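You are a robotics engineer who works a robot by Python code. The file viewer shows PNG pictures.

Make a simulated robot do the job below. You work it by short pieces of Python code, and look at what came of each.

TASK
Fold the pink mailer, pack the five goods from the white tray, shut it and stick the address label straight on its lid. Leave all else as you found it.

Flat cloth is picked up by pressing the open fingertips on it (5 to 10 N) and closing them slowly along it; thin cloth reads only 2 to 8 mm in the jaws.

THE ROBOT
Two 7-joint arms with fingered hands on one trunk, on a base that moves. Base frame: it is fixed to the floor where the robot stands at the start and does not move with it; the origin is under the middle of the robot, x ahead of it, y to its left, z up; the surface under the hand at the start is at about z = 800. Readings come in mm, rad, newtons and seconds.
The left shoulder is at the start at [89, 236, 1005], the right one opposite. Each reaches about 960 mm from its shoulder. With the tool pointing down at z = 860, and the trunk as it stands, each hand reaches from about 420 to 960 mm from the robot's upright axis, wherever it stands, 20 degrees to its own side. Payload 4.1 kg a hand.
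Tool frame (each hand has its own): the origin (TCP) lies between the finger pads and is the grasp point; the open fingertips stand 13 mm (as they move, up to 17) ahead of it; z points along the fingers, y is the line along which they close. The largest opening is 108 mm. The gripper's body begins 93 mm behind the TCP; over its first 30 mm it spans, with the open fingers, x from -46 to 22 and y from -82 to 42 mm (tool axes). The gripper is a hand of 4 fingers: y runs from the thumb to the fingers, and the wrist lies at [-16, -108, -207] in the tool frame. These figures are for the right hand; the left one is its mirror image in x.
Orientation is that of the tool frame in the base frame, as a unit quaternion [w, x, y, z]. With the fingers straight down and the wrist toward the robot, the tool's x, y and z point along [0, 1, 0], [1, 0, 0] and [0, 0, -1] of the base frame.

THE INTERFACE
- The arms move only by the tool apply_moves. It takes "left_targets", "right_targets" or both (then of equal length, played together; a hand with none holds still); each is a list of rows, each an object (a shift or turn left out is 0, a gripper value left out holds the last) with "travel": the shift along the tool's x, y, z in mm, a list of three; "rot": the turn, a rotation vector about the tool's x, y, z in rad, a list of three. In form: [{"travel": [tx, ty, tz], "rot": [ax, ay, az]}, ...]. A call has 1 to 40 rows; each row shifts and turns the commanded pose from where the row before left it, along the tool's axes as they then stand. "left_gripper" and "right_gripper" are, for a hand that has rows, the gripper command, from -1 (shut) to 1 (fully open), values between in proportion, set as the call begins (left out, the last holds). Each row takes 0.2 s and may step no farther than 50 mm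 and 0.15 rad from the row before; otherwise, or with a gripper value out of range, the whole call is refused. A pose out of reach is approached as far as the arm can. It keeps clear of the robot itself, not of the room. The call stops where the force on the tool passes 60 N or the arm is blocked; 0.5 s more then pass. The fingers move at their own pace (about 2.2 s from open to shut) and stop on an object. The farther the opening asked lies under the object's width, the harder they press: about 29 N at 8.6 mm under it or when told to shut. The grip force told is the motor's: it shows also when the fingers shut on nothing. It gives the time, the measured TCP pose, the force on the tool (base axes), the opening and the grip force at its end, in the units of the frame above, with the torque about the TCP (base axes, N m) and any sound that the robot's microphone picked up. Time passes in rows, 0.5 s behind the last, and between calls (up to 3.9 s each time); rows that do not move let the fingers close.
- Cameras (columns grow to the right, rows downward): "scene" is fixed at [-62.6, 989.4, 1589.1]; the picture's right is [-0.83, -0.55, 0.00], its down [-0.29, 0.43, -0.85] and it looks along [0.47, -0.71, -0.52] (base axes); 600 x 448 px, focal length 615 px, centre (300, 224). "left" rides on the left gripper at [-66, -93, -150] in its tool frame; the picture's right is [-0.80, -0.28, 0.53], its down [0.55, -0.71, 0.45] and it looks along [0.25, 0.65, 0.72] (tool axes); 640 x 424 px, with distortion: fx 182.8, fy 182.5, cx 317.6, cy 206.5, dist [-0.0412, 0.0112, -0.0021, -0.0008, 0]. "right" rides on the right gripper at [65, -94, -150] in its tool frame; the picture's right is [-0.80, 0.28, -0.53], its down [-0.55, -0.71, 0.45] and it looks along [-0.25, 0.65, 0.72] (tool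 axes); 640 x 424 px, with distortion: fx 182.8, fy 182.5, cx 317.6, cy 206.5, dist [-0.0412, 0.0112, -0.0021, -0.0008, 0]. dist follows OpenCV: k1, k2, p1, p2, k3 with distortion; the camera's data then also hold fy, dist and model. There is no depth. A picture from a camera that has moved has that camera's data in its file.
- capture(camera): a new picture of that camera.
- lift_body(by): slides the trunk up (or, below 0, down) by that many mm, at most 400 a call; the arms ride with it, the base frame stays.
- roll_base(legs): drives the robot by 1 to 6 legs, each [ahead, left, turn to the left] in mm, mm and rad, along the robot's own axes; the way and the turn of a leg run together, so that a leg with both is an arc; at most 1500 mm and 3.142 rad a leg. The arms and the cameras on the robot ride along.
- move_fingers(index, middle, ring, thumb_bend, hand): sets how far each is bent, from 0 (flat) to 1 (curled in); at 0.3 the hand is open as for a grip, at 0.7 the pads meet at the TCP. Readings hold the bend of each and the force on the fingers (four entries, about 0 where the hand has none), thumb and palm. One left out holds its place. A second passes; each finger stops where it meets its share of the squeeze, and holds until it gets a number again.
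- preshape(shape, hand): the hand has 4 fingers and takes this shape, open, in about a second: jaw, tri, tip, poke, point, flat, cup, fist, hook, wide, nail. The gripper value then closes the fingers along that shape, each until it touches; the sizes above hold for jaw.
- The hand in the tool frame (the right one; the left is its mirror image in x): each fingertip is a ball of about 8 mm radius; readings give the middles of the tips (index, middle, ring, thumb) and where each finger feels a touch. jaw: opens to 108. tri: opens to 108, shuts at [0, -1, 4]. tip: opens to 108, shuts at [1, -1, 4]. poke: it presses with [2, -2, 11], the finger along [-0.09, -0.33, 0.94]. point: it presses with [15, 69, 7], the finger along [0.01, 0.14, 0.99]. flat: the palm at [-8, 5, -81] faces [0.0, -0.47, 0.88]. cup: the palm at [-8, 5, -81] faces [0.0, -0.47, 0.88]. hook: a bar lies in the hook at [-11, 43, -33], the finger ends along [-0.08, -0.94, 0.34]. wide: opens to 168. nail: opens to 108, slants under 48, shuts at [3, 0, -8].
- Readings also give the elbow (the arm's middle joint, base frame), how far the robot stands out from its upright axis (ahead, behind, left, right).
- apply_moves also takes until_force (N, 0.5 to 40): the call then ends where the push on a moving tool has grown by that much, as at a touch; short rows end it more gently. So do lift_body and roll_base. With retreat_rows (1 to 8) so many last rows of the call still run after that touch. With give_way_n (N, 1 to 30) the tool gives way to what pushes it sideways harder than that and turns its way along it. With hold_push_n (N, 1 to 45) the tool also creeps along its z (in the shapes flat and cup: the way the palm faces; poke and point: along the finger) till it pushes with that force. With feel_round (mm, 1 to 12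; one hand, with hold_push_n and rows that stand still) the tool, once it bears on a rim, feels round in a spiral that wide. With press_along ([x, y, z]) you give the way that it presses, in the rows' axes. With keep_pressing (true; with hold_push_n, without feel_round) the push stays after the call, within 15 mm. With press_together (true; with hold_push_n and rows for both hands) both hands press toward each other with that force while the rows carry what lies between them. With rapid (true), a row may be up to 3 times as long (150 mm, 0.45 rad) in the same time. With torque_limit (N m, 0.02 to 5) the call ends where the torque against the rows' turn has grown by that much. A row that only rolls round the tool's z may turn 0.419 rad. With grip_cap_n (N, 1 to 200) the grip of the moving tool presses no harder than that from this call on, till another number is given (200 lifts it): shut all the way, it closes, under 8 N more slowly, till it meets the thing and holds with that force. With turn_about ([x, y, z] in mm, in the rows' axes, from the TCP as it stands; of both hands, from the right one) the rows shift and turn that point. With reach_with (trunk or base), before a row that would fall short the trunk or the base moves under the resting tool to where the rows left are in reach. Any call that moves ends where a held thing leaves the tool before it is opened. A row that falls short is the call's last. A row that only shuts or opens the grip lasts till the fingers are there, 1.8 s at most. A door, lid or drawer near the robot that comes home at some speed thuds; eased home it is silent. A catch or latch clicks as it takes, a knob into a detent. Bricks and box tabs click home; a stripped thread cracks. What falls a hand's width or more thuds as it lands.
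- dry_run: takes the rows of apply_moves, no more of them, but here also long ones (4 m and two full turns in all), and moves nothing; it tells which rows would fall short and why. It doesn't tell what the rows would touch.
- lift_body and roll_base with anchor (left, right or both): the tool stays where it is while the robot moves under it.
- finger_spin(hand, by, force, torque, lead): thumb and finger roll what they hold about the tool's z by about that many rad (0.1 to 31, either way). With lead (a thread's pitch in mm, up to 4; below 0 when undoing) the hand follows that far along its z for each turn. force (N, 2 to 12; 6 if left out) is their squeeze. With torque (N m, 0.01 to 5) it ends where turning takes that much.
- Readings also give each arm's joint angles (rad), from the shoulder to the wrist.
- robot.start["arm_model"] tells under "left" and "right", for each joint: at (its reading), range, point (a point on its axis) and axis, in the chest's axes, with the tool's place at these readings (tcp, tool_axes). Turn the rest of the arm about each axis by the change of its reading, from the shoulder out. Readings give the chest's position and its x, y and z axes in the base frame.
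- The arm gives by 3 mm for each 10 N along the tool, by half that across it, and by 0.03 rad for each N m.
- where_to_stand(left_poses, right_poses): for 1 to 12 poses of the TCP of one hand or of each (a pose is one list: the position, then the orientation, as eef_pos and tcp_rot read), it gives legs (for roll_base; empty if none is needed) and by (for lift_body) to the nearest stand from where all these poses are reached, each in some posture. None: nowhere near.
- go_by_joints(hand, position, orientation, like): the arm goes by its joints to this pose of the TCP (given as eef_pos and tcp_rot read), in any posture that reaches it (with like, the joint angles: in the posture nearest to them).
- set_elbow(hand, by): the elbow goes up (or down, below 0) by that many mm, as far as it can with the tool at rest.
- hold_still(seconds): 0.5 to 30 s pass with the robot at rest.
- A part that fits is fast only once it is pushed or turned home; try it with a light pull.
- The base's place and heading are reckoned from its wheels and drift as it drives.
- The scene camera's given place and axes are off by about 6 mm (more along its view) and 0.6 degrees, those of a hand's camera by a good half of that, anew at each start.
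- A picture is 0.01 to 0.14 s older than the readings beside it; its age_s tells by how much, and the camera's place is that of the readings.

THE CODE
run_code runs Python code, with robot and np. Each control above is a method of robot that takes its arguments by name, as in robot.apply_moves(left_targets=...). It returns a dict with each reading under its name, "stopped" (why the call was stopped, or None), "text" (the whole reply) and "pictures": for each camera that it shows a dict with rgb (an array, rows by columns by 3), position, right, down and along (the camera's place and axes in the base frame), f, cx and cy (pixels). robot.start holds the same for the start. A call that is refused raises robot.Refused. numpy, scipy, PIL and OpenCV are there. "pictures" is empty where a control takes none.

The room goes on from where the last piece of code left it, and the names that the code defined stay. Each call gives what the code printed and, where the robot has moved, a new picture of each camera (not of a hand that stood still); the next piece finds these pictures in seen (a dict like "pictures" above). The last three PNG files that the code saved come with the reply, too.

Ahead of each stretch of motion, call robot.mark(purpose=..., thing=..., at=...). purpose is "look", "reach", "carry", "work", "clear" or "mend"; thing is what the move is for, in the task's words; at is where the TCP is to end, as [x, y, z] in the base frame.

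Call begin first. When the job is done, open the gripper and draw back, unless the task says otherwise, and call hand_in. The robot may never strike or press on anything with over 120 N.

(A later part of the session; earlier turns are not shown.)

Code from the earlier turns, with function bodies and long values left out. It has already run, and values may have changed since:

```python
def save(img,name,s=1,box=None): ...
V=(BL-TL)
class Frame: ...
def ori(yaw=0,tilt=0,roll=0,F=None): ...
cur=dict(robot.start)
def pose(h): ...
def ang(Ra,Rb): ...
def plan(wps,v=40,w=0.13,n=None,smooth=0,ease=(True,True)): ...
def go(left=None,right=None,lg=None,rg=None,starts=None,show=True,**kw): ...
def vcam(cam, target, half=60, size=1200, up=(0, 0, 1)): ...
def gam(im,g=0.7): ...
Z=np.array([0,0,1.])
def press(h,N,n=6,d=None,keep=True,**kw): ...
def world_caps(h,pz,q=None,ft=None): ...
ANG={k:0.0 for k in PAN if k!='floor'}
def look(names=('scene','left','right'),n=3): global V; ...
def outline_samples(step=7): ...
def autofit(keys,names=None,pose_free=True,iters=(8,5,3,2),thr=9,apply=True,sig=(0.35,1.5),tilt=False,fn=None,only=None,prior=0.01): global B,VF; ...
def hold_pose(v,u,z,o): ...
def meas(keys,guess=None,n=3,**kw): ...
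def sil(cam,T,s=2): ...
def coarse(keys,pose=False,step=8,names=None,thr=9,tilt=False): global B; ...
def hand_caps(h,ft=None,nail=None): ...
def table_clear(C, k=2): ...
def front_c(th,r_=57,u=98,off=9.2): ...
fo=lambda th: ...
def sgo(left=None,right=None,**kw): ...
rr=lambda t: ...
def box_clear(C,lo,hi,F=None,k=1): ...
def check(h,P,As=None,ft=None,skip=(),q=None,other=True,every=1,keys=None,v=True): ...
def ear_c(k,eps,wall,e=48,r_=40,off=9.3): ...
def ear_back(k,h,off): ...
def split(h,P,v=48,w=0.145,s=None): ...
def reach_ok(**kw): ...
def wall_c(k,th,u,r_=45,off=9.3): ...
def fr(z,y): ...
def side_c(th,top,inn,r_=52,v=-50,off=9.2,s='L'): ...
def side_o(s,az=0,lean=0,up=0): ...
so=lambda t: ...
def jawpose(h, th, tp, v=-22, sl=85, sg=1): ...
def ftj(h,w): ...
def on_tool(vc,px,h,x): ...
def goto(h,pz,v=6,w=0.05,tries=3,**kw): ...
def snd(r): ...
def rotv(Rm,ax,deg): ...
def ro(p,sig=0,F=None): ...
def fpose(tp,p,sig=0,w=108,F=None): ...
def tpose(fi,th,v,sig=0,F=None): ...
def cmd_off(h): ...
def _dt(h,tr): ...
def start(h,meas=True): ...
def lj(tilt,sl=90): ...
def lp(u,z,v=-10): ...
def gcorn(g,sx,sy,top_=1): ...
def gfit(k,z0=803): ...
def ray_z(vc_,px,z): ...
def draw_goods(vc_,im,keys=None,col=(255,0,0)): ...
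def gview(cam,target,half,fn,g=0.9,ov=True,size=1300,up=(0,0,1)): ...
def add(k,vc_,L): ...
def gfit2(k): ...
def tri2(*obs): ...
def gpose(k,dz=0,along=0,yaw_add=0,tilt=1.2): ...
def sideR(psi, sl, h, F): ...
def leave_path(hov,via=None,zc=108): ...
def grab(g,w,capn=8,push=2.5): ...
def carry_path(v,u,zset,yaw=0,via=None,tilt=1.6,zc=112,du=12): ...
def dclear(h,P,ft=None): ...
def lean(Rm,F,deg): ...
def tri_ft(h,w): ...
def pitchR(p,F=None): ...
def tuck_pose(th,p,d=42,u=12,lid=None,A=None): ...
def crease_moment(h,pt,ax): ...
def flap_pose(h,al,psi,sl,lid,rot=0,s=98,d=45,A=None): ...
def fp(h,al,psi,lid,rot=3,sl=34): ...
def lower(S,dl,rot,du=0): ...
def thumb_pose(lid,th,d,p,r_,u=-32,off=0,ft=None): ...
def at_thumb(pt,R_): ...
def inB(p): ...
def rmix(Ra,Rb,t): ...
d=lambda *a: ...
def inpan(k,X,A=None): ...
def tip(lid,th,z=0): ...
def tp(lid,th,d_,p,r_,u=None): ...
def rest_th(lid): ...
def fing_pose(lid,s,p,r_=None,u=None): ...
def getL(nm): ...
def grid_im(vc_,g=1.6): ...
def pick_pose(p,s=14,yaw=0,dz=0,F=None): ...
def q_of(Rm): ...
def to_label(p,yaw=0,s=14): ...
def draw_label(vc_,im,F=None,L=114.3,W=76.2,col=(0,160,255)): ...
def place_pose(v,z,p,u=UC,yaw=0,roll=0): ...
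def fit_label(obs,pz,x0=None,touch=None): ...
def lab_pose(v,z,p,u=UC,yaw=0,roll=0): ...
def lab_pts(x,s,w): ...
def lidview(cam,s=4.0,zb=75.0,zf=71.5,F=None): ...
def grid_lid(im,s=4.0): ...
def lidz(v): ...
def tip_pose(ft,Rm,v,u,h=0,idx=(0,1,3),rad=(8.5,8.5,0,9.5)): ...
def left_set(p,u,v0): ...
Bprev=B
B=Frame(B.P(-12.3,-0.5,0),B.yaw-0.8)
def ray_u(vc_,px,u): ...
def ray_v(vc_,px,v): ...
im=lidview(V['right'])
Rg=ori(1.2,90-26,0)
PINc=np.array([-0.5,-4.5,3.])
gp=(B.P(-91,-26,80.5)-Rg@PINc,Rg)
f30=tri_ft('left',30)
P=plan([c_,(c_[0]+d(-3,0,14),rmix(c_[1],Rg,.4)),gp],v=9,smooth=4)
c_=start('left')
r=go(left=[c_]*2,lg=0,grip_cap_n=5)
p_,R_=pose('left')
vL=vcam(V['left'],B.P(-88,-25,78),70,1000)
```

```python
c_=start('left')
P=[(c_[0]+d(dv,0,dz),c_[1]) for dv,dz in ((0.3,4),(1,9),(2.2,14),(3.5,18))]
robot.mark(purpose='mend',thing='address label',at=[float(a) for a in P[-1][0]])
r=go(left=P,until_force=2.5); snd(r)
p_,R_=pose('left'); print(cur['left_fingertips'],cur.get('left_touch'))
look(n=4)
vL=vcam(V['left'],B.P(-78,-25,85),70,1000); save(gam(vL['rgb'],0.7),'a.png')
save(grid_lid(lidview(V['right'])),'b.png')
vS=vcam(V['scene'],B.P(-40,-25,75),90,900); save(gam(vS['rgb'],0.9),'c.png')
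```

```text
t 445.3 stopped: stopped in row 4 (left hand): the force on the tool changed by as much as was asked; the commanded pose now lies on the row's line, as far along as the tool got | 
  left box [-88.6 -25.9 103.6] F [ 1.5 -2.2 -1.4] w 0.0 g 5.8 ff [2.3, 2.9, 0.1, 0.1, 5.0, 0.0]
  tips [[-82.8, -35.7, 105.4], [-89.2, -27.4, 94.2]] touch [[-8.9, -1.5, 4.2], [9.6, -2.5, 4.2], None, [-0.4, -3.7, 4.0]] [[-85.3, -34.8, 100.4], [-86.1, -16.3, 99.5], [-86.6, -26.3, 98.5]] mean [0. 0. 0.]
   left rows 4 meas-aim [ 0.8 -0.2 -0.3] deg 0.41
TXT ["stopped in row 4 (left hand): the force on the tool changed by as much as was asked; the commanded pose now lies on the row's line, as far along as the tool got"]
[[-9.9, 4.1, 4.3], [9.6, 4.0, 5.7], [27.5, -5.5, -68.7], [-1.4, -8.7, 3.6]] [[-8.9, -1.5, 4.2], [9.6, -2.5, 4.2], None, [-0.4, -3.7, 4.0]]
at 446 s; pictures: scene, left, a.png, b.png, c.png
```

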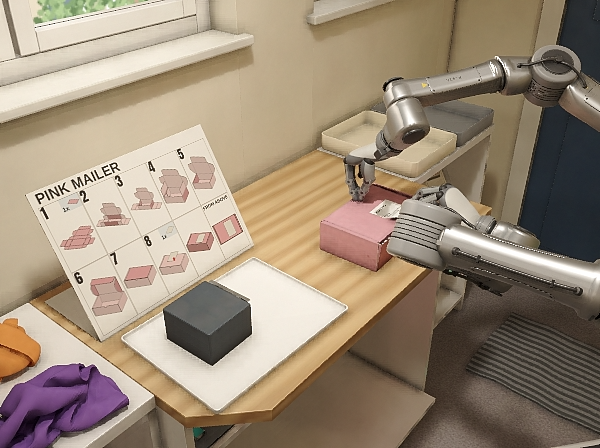

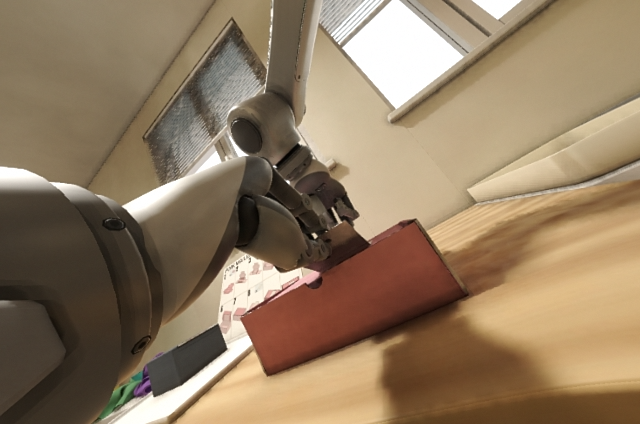

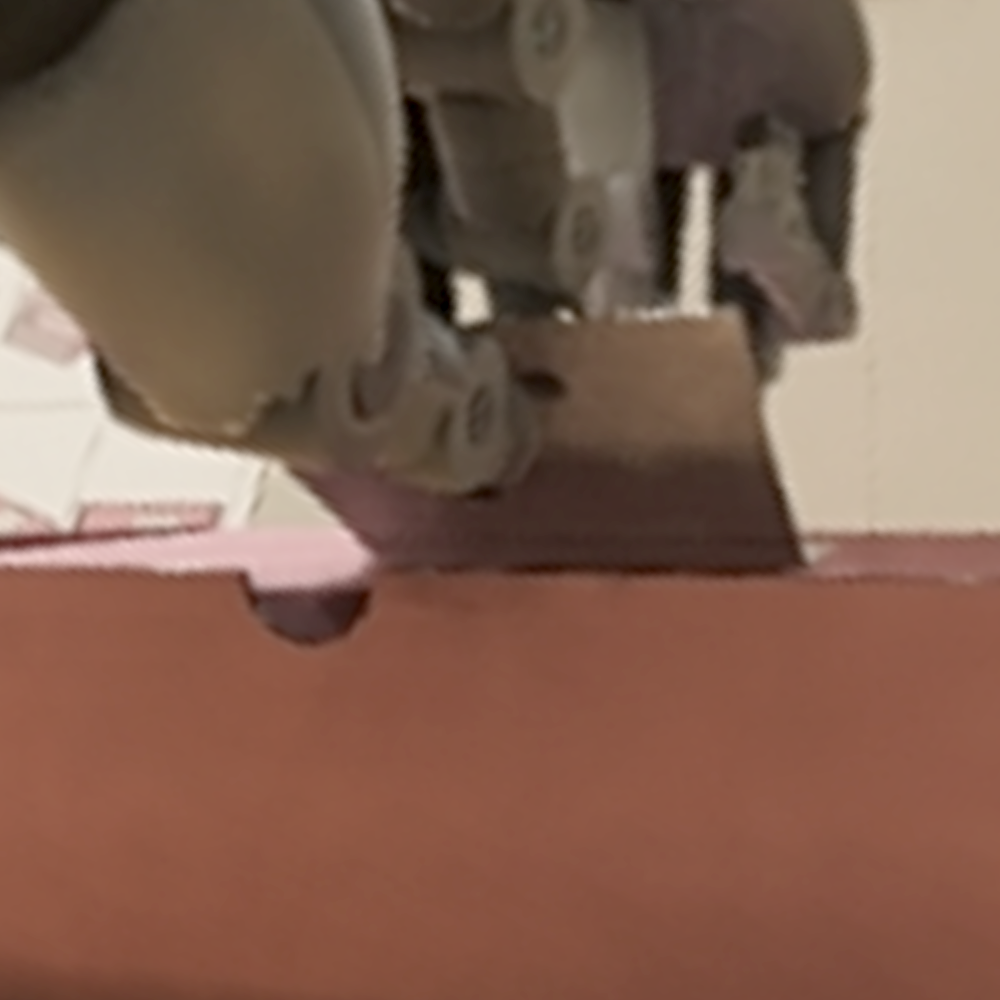

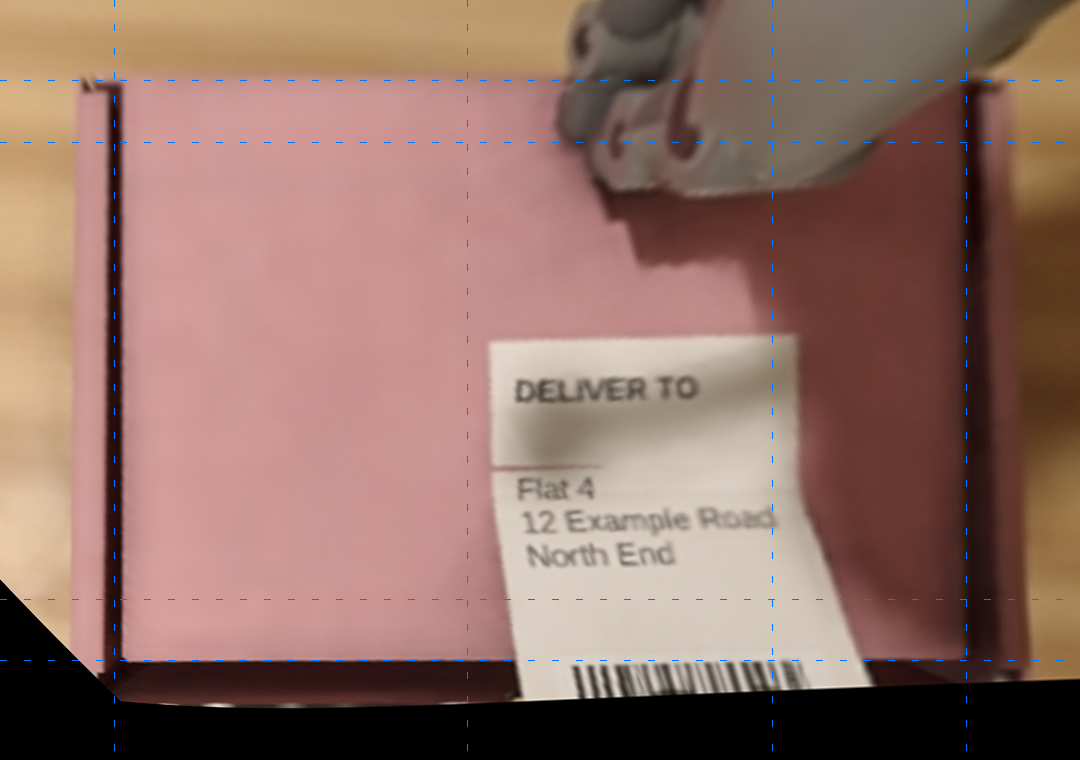

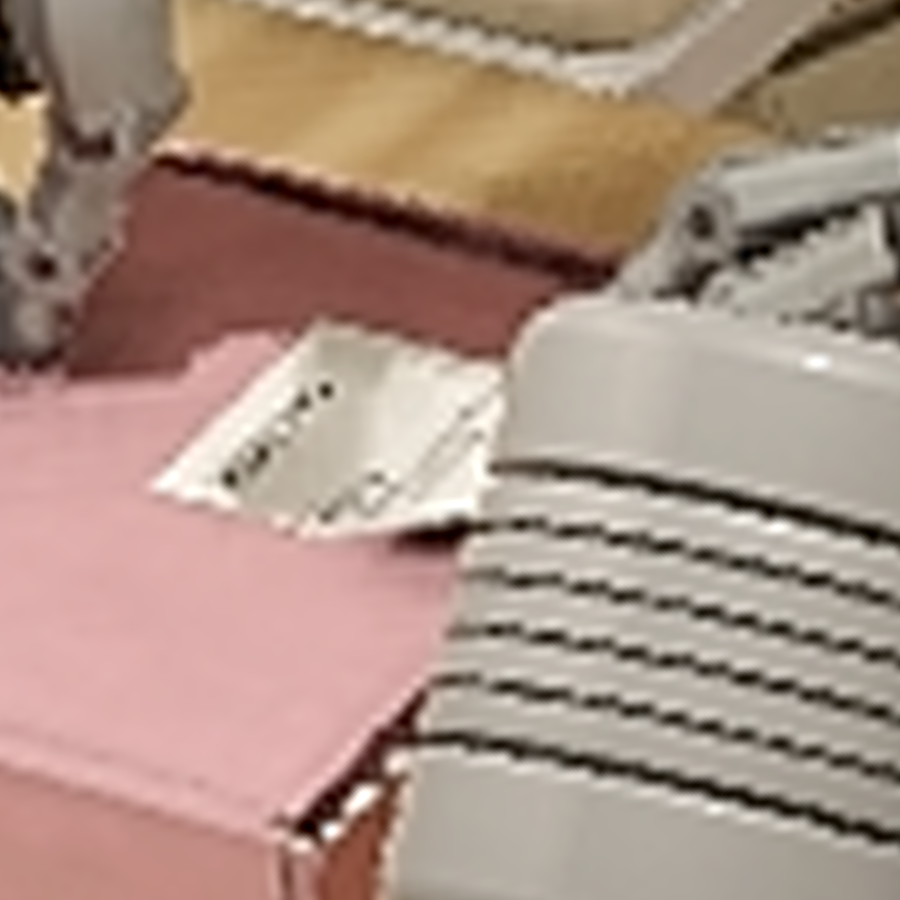

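```python
c_=start('left'); p_,R_=pose('left'); PINc=np.array([-0.3,-2.9,4.1])
pin=inB(c_[0]+c_[1]@PINc); H2=np.array([-27.5,pin[1],74.0]); rad0=np.hypot(pin[0]-H2[0],pin[2]-H2[2]); a0=np.degrees(np.arctan2(pin[2]-H2[2],H2[0]-pin[0])); print(pin,rad0,a0,'cmd-meas',np.round((c_[0]-p_)@B.R,1))
def peel_pose(a,rad,p,du=-0.5):
    Rm=ori(1.2,90-p,0); return (B.P(H2[0]-rad*np.cos(np.radians(a)),H2[1]+du,H2[2]+rad*np.sin(np.radians(a)))-Rm@PINc,Rm)
P=[peel_pose(a,rad0-dr,p) for a,dr,p in ((27,0.8,28),(33,1.3,32),(40,1.5,37),(46,1.5,41),(50,1.2,44))]
P+=[peel_pose(50+0.3*k,rad0-1.2+k,44) for k in (1.5,3,4.5,6,7.5,9)]
check('left',P,ft=np.array(cur['left_fingertips']),every=3); print(reach_ok(left=P))
robot.mark(purpose='mend',thing='address label (peel it off the wrong place)',at=[float(a) for a in P[-1][0]])
r=go(left=P,until_force=6,grip_cap_n=10); snd(r); print('right F',np.round(np.array(r['right_contact_force'])@B.R,1))
p_,R_=pose('left'); print(inB(p_+R_@PINc),cur['left_fingertips'],cur.get('left_touch'))
look(n=4)
vL=vcam(V['left'],B.P(-50,-25,95),80,1000); save(gam(vL['rgb'],0.7),'a.png')
save(grid_lid(lidview(V['right'])),'b.png')
vS=vcam(V['scene'],B.P(-30,-15,85),130,900); save(gam(vS['rgb'],0.9),'c.png')
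```

```text
[-86.6 -25.5  99.2] 64.24834628221959 23.093202932597627 cmd-meas [-0.4  0.7 -0. ]
0 e0 m0.13 [ 2.1 -0.4 -1.9  1.8] [(15, 'th3', 'front'), (23, 'th3', 'lid'), (23, 'th3', 'tuck')] [(89, 'th3', 'table')] [(79, 'idx2', 'flange')]
3 e0 m0.24 [ 2.1 -0.2 -1.8  1.5] [(31, 'th3', 'front'), (35, 'th3', 'lid'), (35, 'th3', 'tuck')] [(94, 'fore', 'table')] [(49, 'idx1', 'flange')]
6 e0 m0.25 [ 2.1 -0.3 -1.8  1.3] [(38, 'th3', 'front'), (41, 'th3', 'lid'), (41, 'th3', 'tuck')] [(91, 'fore2', 'table')] [(41, 'idx1', 'flange')]
9 e0 m0.28 [ 2.1 -0.3 -1.7  1.2] [(42, 'th3', 'front'), (45, 'th3', 'lid'), (45, 'th3', 'tuck')] [(89, 'fore2', 'table')] [(40, 'idx1', 'flange')]
10 e0 m0.29 [ 2.1 -0.4 -1.7  1.1] [(44, 'th3', 'front'), (47, 'th3', 'lid'), (47, 'th3', 'tuck')] [(90, 'fore2', 'table')] [(39, 'idx1', 'flange')]
True
t 449.0 stopped: None | 
  left box [-71.8 -26.  136.6] F [-1.5  0.2  0.7] w 0.0 g 10.0 ff [4.3, 4.5, 0.0, 0.1, 9.3, 0.1]
  tips [[-66.8, -34.8, 137.0], [-75.3, -27.4, 128.0]] touch [[-9.8, -1.3, 3.6], [8.4, -2.0, 4.7], None, [-0.9, -1.9, 4.5]] [[-69.9, -35.8, 133.2], [-69.9, -17.6, 131.9], [-69.8, -26.9, 132.1]] mean [0. 0. 0.]
   left rows 11 meas-aim [ 0.3 -0.3  0.4] deg 0.11
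right F [-1.  -0.1  9.5]
[-70.8 -26.3 131.7] [[-8.9, 3.6, 3.2], [10.0, 3.4, 4.3], [27.4, -5.0, -71.4], [-1.3, -8.7, 3.4]] [[-9.8, -1.3, 3.6], [8.4, -2.0, 4.7], None, [-0.9, -1.9, 4.5]]
at 450 s; pictures: scene, left, a.png, b.png, c.png
```

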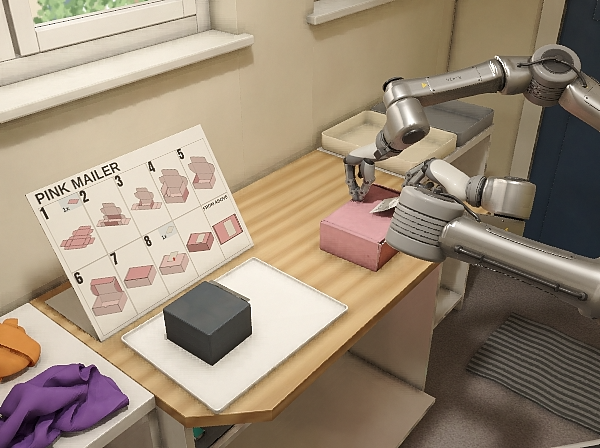

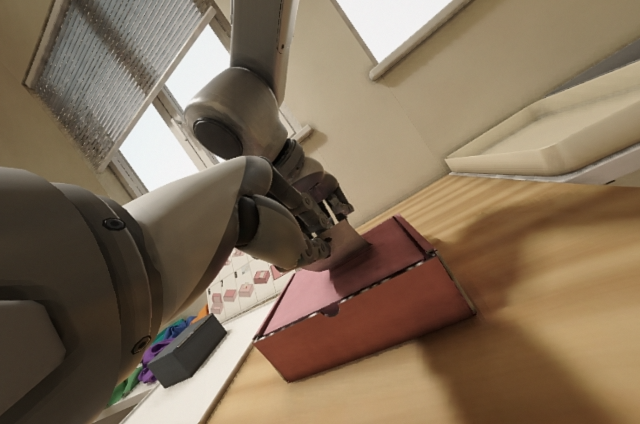

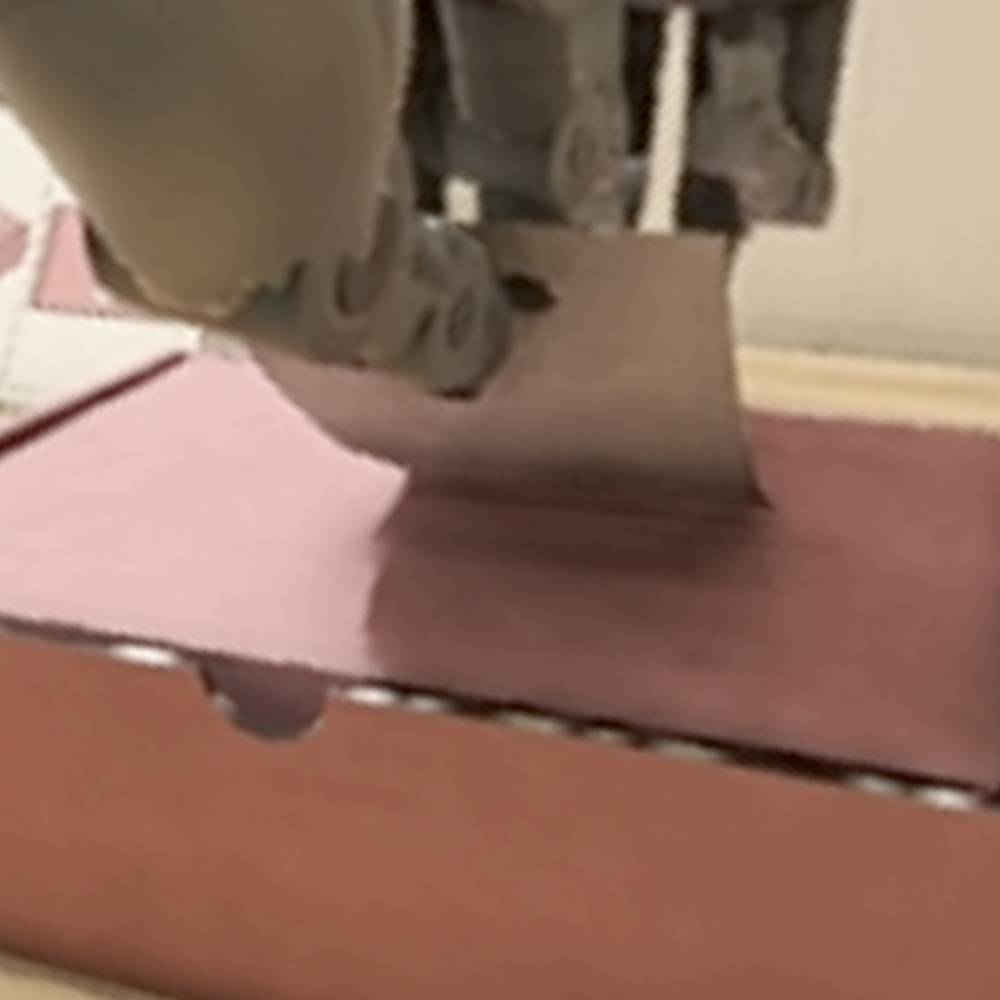

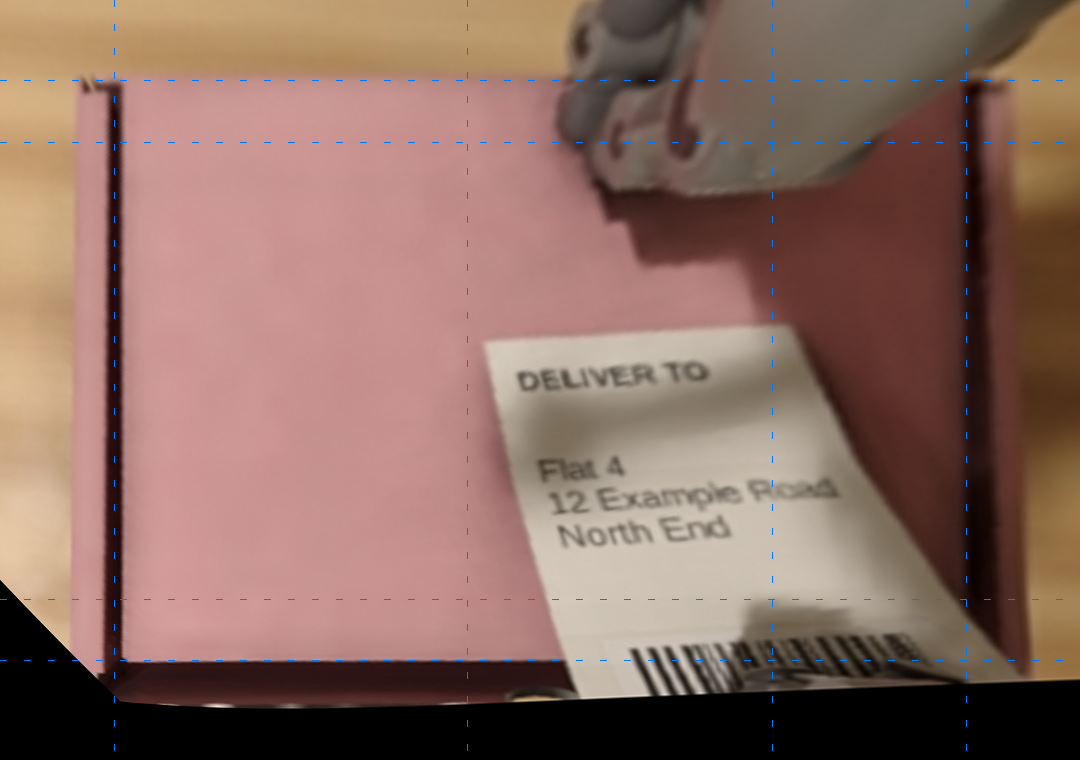

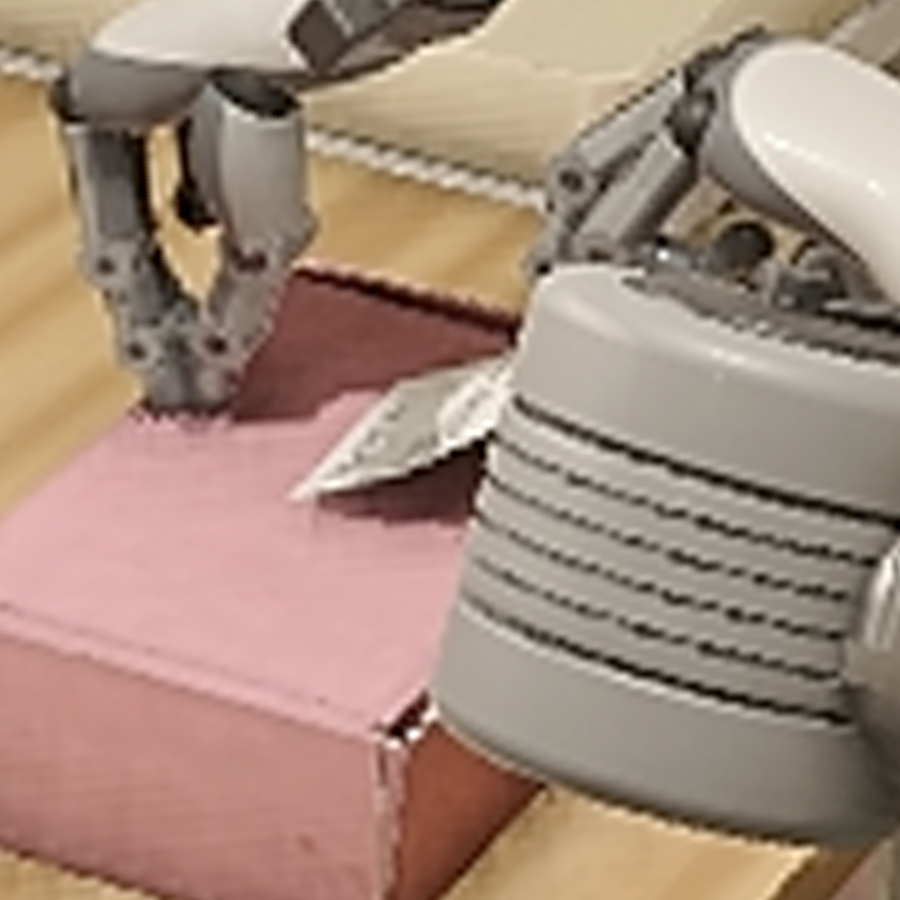

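```python
vR=vcam(V['right'],B.P(-10,-25,80),70,1000,up=(1,0,0)); save(gam(vR['rgb'],0.8),'a.png')
vL=vcam(V['left'],B.P(0,-25,80),60,1000); save(gam(vL['rgb'],0.6),'b.png')
```

```text
at 450 s; pictures: a.png, b.png
```

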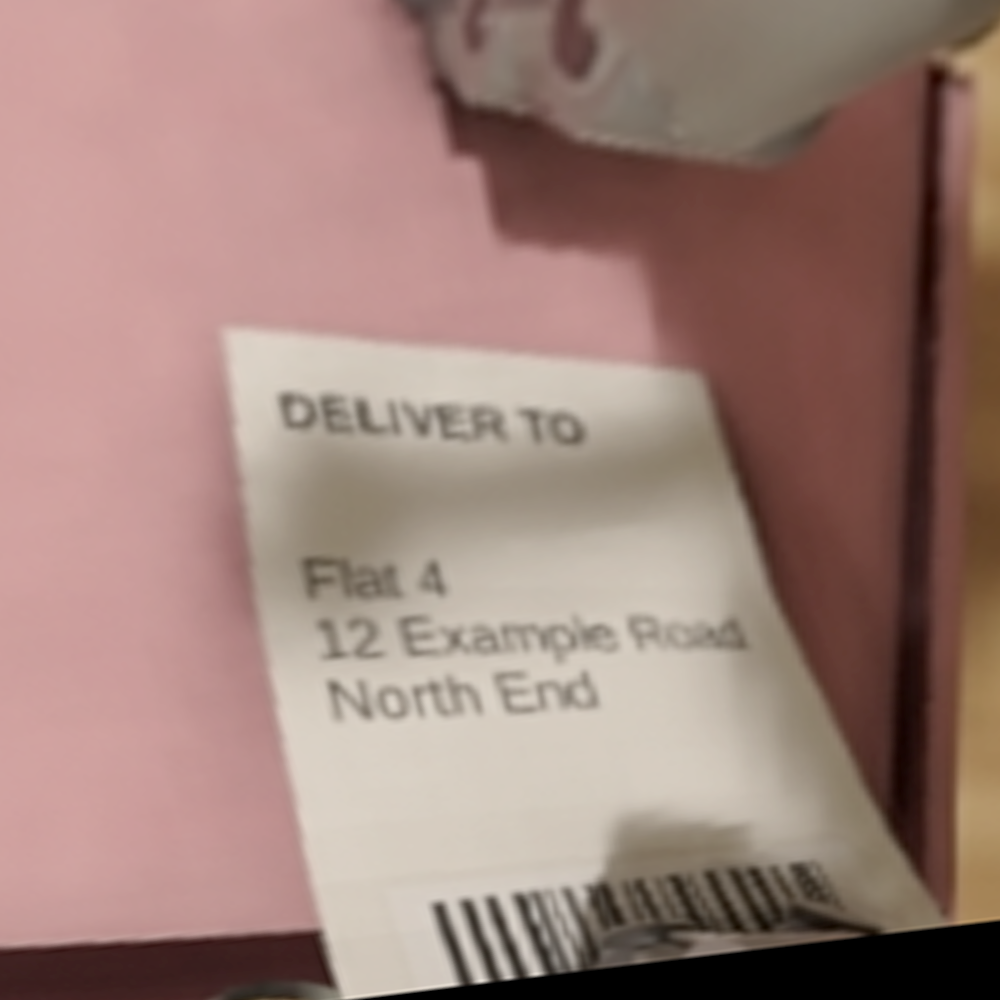

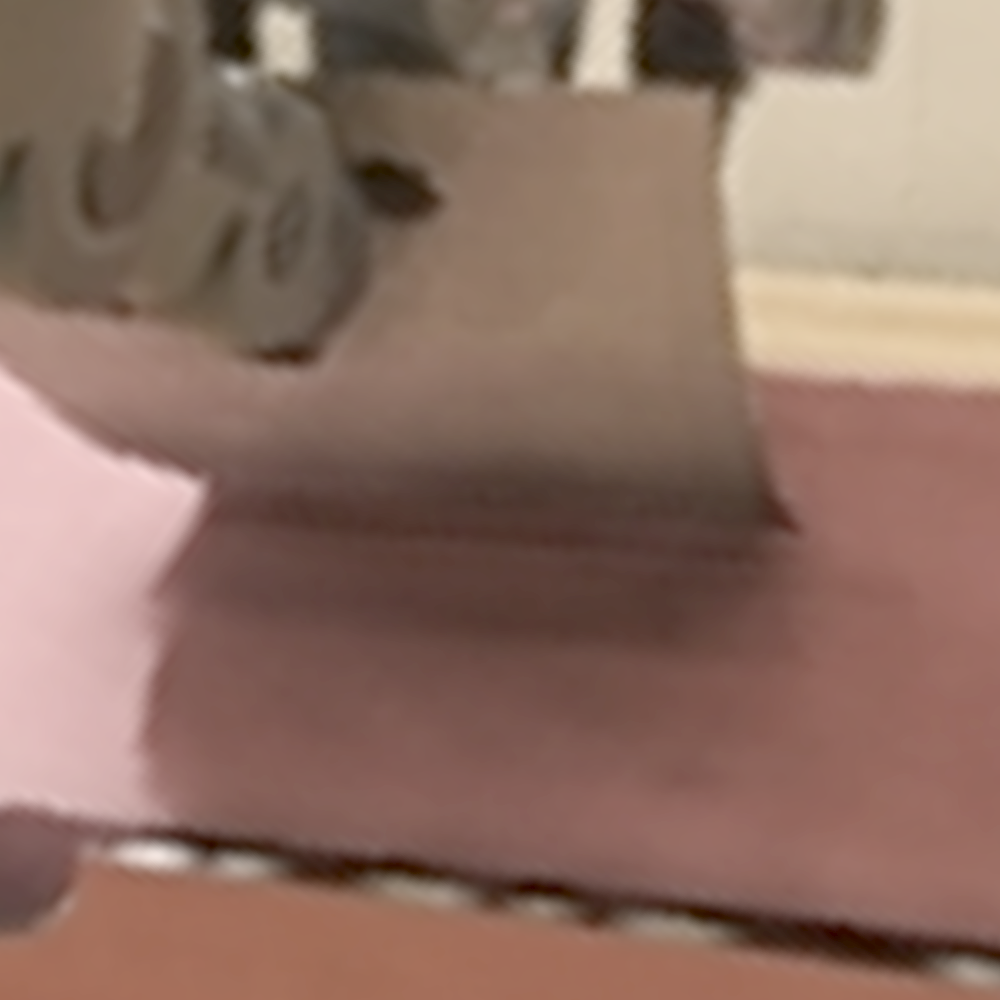

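```python
XR,e1=tri2((vR,np.array((703,371))),(vL,np.array((800,532)))); XLf,e2=tri2((vR,np.array((221,326))),(vL,np.array((215,484))))
print(inB(XR),e1,inB(XLf),e2,np.linalg.norm(XR-XLf))
p_,R_=pose('left'); ax=(XLf-XR)/np.linalg.norm(XLf-XR); print('axis B',np.round(ax@B.R,3),'tool',np.round(R_.T@ax,3))
for zz in (873.5,875): print(zz,inB(ray_z(vR,(703,371),zz)),inB(ray_z(vR,(221,326),zz)))
# near edge direction from the left camera
print('near edge pts (tool plane y=-1.8)',[ (lambda dd,o: np.round(o+dd*(-1.8-o[1])/dd[1],1))(R_.T@(vL['along']+vL['right']*(px[0]-500)/vL['f']+vL['down']*(px[1]-500)/vL['f']),R_.T@(vL['position']-p_)) for px in ((714,93),(560,90),(330,80))])
print('far mid in tool',np.round(R_.T@((XR+XLf)/2-p_),1))
```

```text
[ 13.3 -60.2  75.4] 1.0487280832692871 [ 9.2 15.4 75. ] 0.5481101693793168 75.66847901219539
axis B [-0.054  0.999 -0.006] tool [ 0.999 -0.026 -0.021]
873.5 [ 14.3 -62.7  73.5] [ 9.8 14.5 73.5]
875 [ 13.9 -61.7  75. ] [ 9.5 14.9 75. ]
near edge pts (tool plane y=-1.8) [array([-38.7,  -1.8, -13.9]), array([-27.1,  -1.8, -13.4]), array([ -9.1,  -1.8, -13.3])]
far mid in tool [  1.9  13.6 102.4]
at 450 s; pictures: none, as the robot has not moved
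```

```python
xl=R_.T@ax; zl=np.array([0,0,1.])-xl*xl[2]; zl/=np.linalg.norm(zl); Rlab=np.c_[xl,np.cross(zl,xl),zl]; PIN=np.array([-0.3,-1.8,4.2])
def lab_pose(v,z,p,u=-19.5,yaw=0,roll=0):
    Rm=ori(yaw,90-p,roll)@Rlab.T; return (B.P(v,u,z)-Rm@PIN,Rm)
cL=start('left'); cR_=start('right'); pRm,RRm=pose('right')
Rt=ori(-7,90-91,0); fRm=np.array(cur['right_fingertips'])
tk=(B.P(43,-20,76.3+9.3)-Rt@fRm[:2].mean(0),Rt); hv=(tk[0]+Z*10,Rt)
goalL=lab_pose(-35.8,73+31,26)
PL=[cL]+plan([cL,lab_pose(-52,73+46,33,u=-22,yaw=1),goalL],v=9,w=.06,smooth=8)
PR=plan([cR_,(pRm+Z*11,RRm),(hv[0]+Z*3,Rt),hv],v=7,smooth=4)
print(len(PL),len(PR))
CRh=world_caps('right',hv,np.array(cur['right_joint angles']),fRm)
check('left',PL,ft=np.array(cur['left_fingertips']),other=CRh,every=2)
robot.mark(purpose='mend',thing='address label (lay it in its place again)',at=[float(a) for a in goalL[0]])
r=sgo(left=PL,right=PR); snd(r)
p_,R_=pose('left'); print(inB(p_+R_@PIN))
look(n=4)
save(grid_lid(lidview(V['right'])),'a.png'); save(grid_lid(lidview(V['scene'])),'b.png')
```

```text
9 4
0 e0 m0.25 [ 2.2  0.2 -1.8  2. ] [(44, 'th3', 'front'), (47, 'th3', 'lid'), (47, 'th3', 'tuck')] [(119, 'th3', 'table')] [(34, 'idx1', 'flange')]
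2 e0 m0.24 [ 2.1  0.  -1.8  2. ] [(40, 'th3', 'front'), (42, 'th3', 'lid'), (42, 'th3', 'tuck')] [(114, 'th3', 'table')] [(34, 'idx1', 'flange')]
4 e0 m0.26 [ 2.1 -0.2 -1.7  1.9] [(34, 'th3', 'lid'), (35, 'th3', 'tuck'), (36, 'th3', 'front')] [(106, 'th3', 'table')] [(37, 'idx1', 'flange')]
6 e0 m0.34 [ 2.  -0.4 -1.7  1.8] [(22, 'th3', 'lid'), (26, 'th2', 'front'), (27, 'th2', 'lid')] [(77, 'wrist2', 'table')] [(42, 'idx1', 'flange')]
8 e0 m0.42 [ 1.9 -0.5 -1.6  1.7] [(16, 'th3', 'lid'), (21, 'th2', 'front'), (21, 'th2', 'lid')] [(63, 'wrist2', 'table')] [(42, 'idx2', 'th1')]
t 452.5 stopped: None | 
  left box [-41.  -20.3 106.9] F [-0.   0.1 -0.2] w 0.0 g 10.0 ff [5.0, 4.4, 0.1, 0.0, 9.1, 0.1]
  right box [ 41.9 -19.5  98.7] F [-0.1 -0.   0.4] w 0.0 g 10.0 ff [0.1, 0.1, 0.0, 0.1, 0.0, 0.0]
  tips [[-35.8, -30.4, 108.3], [-41.8, -21.4, 97.6]] touch [[-9.3, -1.8, 3.5], [9.5, -1.9, 4.3], None, [-0.9, -2.2, 4.1]] [[-38.9, -29.6, 103.6], [-37.7, -10.8, 103.5], [-38.3, -21.2, 103.1]] mean [0. 0. 0.]
  tips [[47.1, -9.7, 93.8], [37.9, -17.1, 96.8]] touch None [] mean [0. 0. 0.]
   left rows 9 meas-aim [-2.2 -1.1 -0.6] deg 0.21
   right rows 9 meas-aim [ 1.4  0.4 -0. ] deg 0.16
[-38.  -20.6 103.4]
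at 453 s; pictures: scene, right, left, a.png, b.png
```

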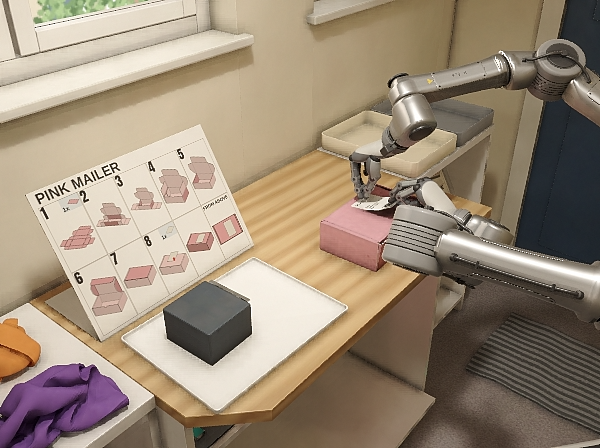

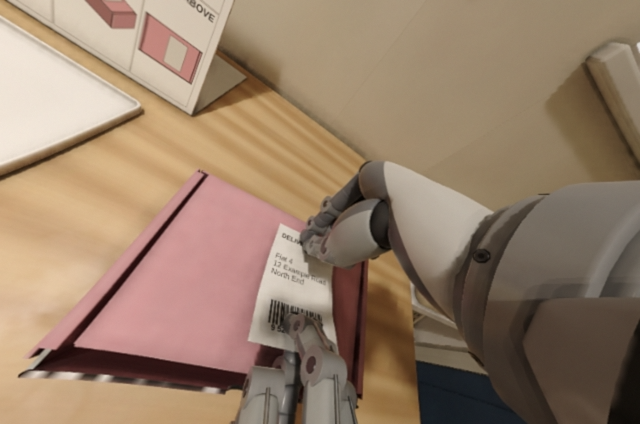

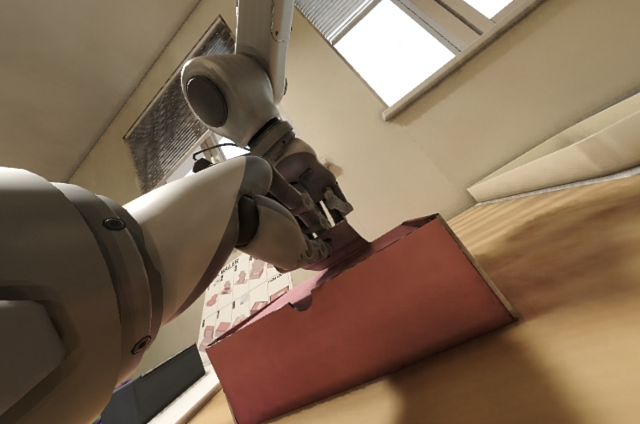

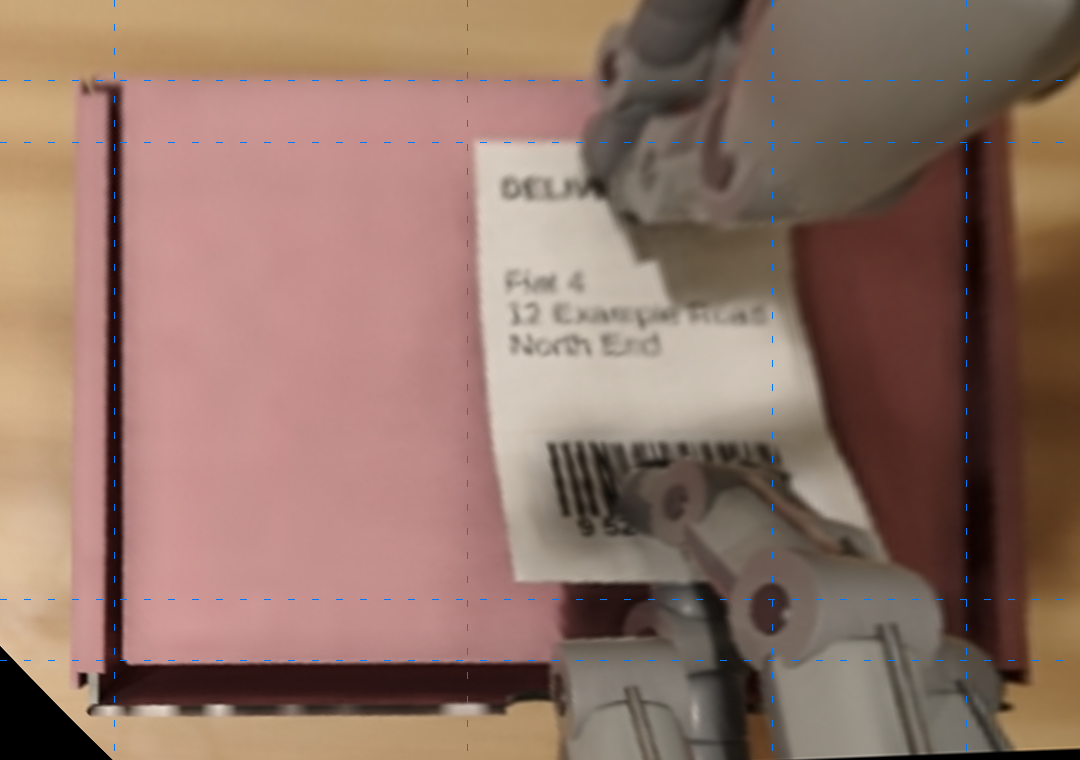

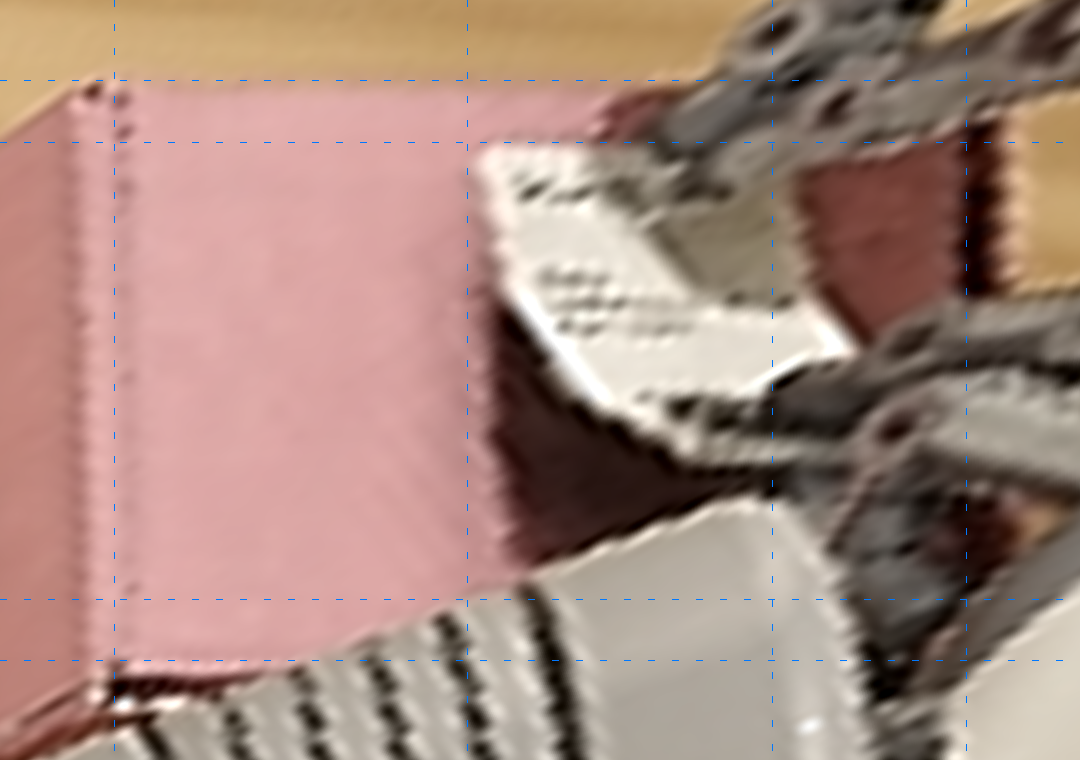

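```python
V_pre=dict(V)
robot.mark(purpose='work',thing='address label (press it on)',at=[float(a) for a in tk[0]])
r=press('right',9,n=10,keep=False); snd(r); print('left F',np.round(np.array(r['left_contact_force'])@B.R,1))
look(n=3); V_prs=dict(V)
c_=start('right'); p_,R_=pose('right')
nxt=(p_+d(-16,0,6),Rt)
P=[(p_+Z*2,Rt),(p_+d(-3,0,6),Rt),(p_+d(-10,0,7.5),Rt),nxt]
robot.mark(purpose='work',thing='address label (press it on)',at=[float(a) for a in nxt[0]-Z*6])
r=go(right=P); snd(r)
look(n=3)
save(np.vstack([grid_lid(lidview(x['right']))[60:480,350:950] for x in (V_pre,V_prs,V)]),'a.png')
save(np.vstack([gam(vcam(x['left'],B.P(20,-30,82),60,900)['rgb'][300:650],0.6) for x in (V_pre,V_prs,V)]),'b.png')
save(np.vstack([gam(vcam(x['scene'],B.P(20,0,80),70,800)['rgb'][250:600],0.9) for x in (V_pre,V_prs,V)]),'c.png')
```

```text
t 455.8 stopped: None | 
  right box [ 41.9 -19.   88.3] F [ 0.3 -1.2  8.6] w 0.0 g 10.2 ff [16.7, 0.1, 0.1, 0.0, 0.0, 0.0]
  tips [[46.2, -10.2, 84.6], [38.0, -16.6, 86.4]] touch [[5.8, 3.3, 7.6], None, None, None] [[45.8, -13.6, 80.7]] mean [ 0.29 -0.41  6.96]
   right rows 10 meas-aim [  0.1   0.5 -10.4] deg 0.3
left F [ 1.9 -0.4 -0.9]
t 457.3 stopped: None | 
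  right box [ 27.2 -19.   94.9] F [ 0.2 -0.9  0.3] w 0.0 g 10.1 ff [0.0, 0.0, 0.0, 0.0, 0.0, 0.0]
  tips [[31.6, -9.4, 89.7], [23.2, -16.6, 93.0]] touch None [] mean [0. 0. 0.]
   right rows 4 meas-aim [ 1.3 -0.   0.6] deg 0.23
at 458 s; pictures: scene, right, a.png, b.png, c.png
```

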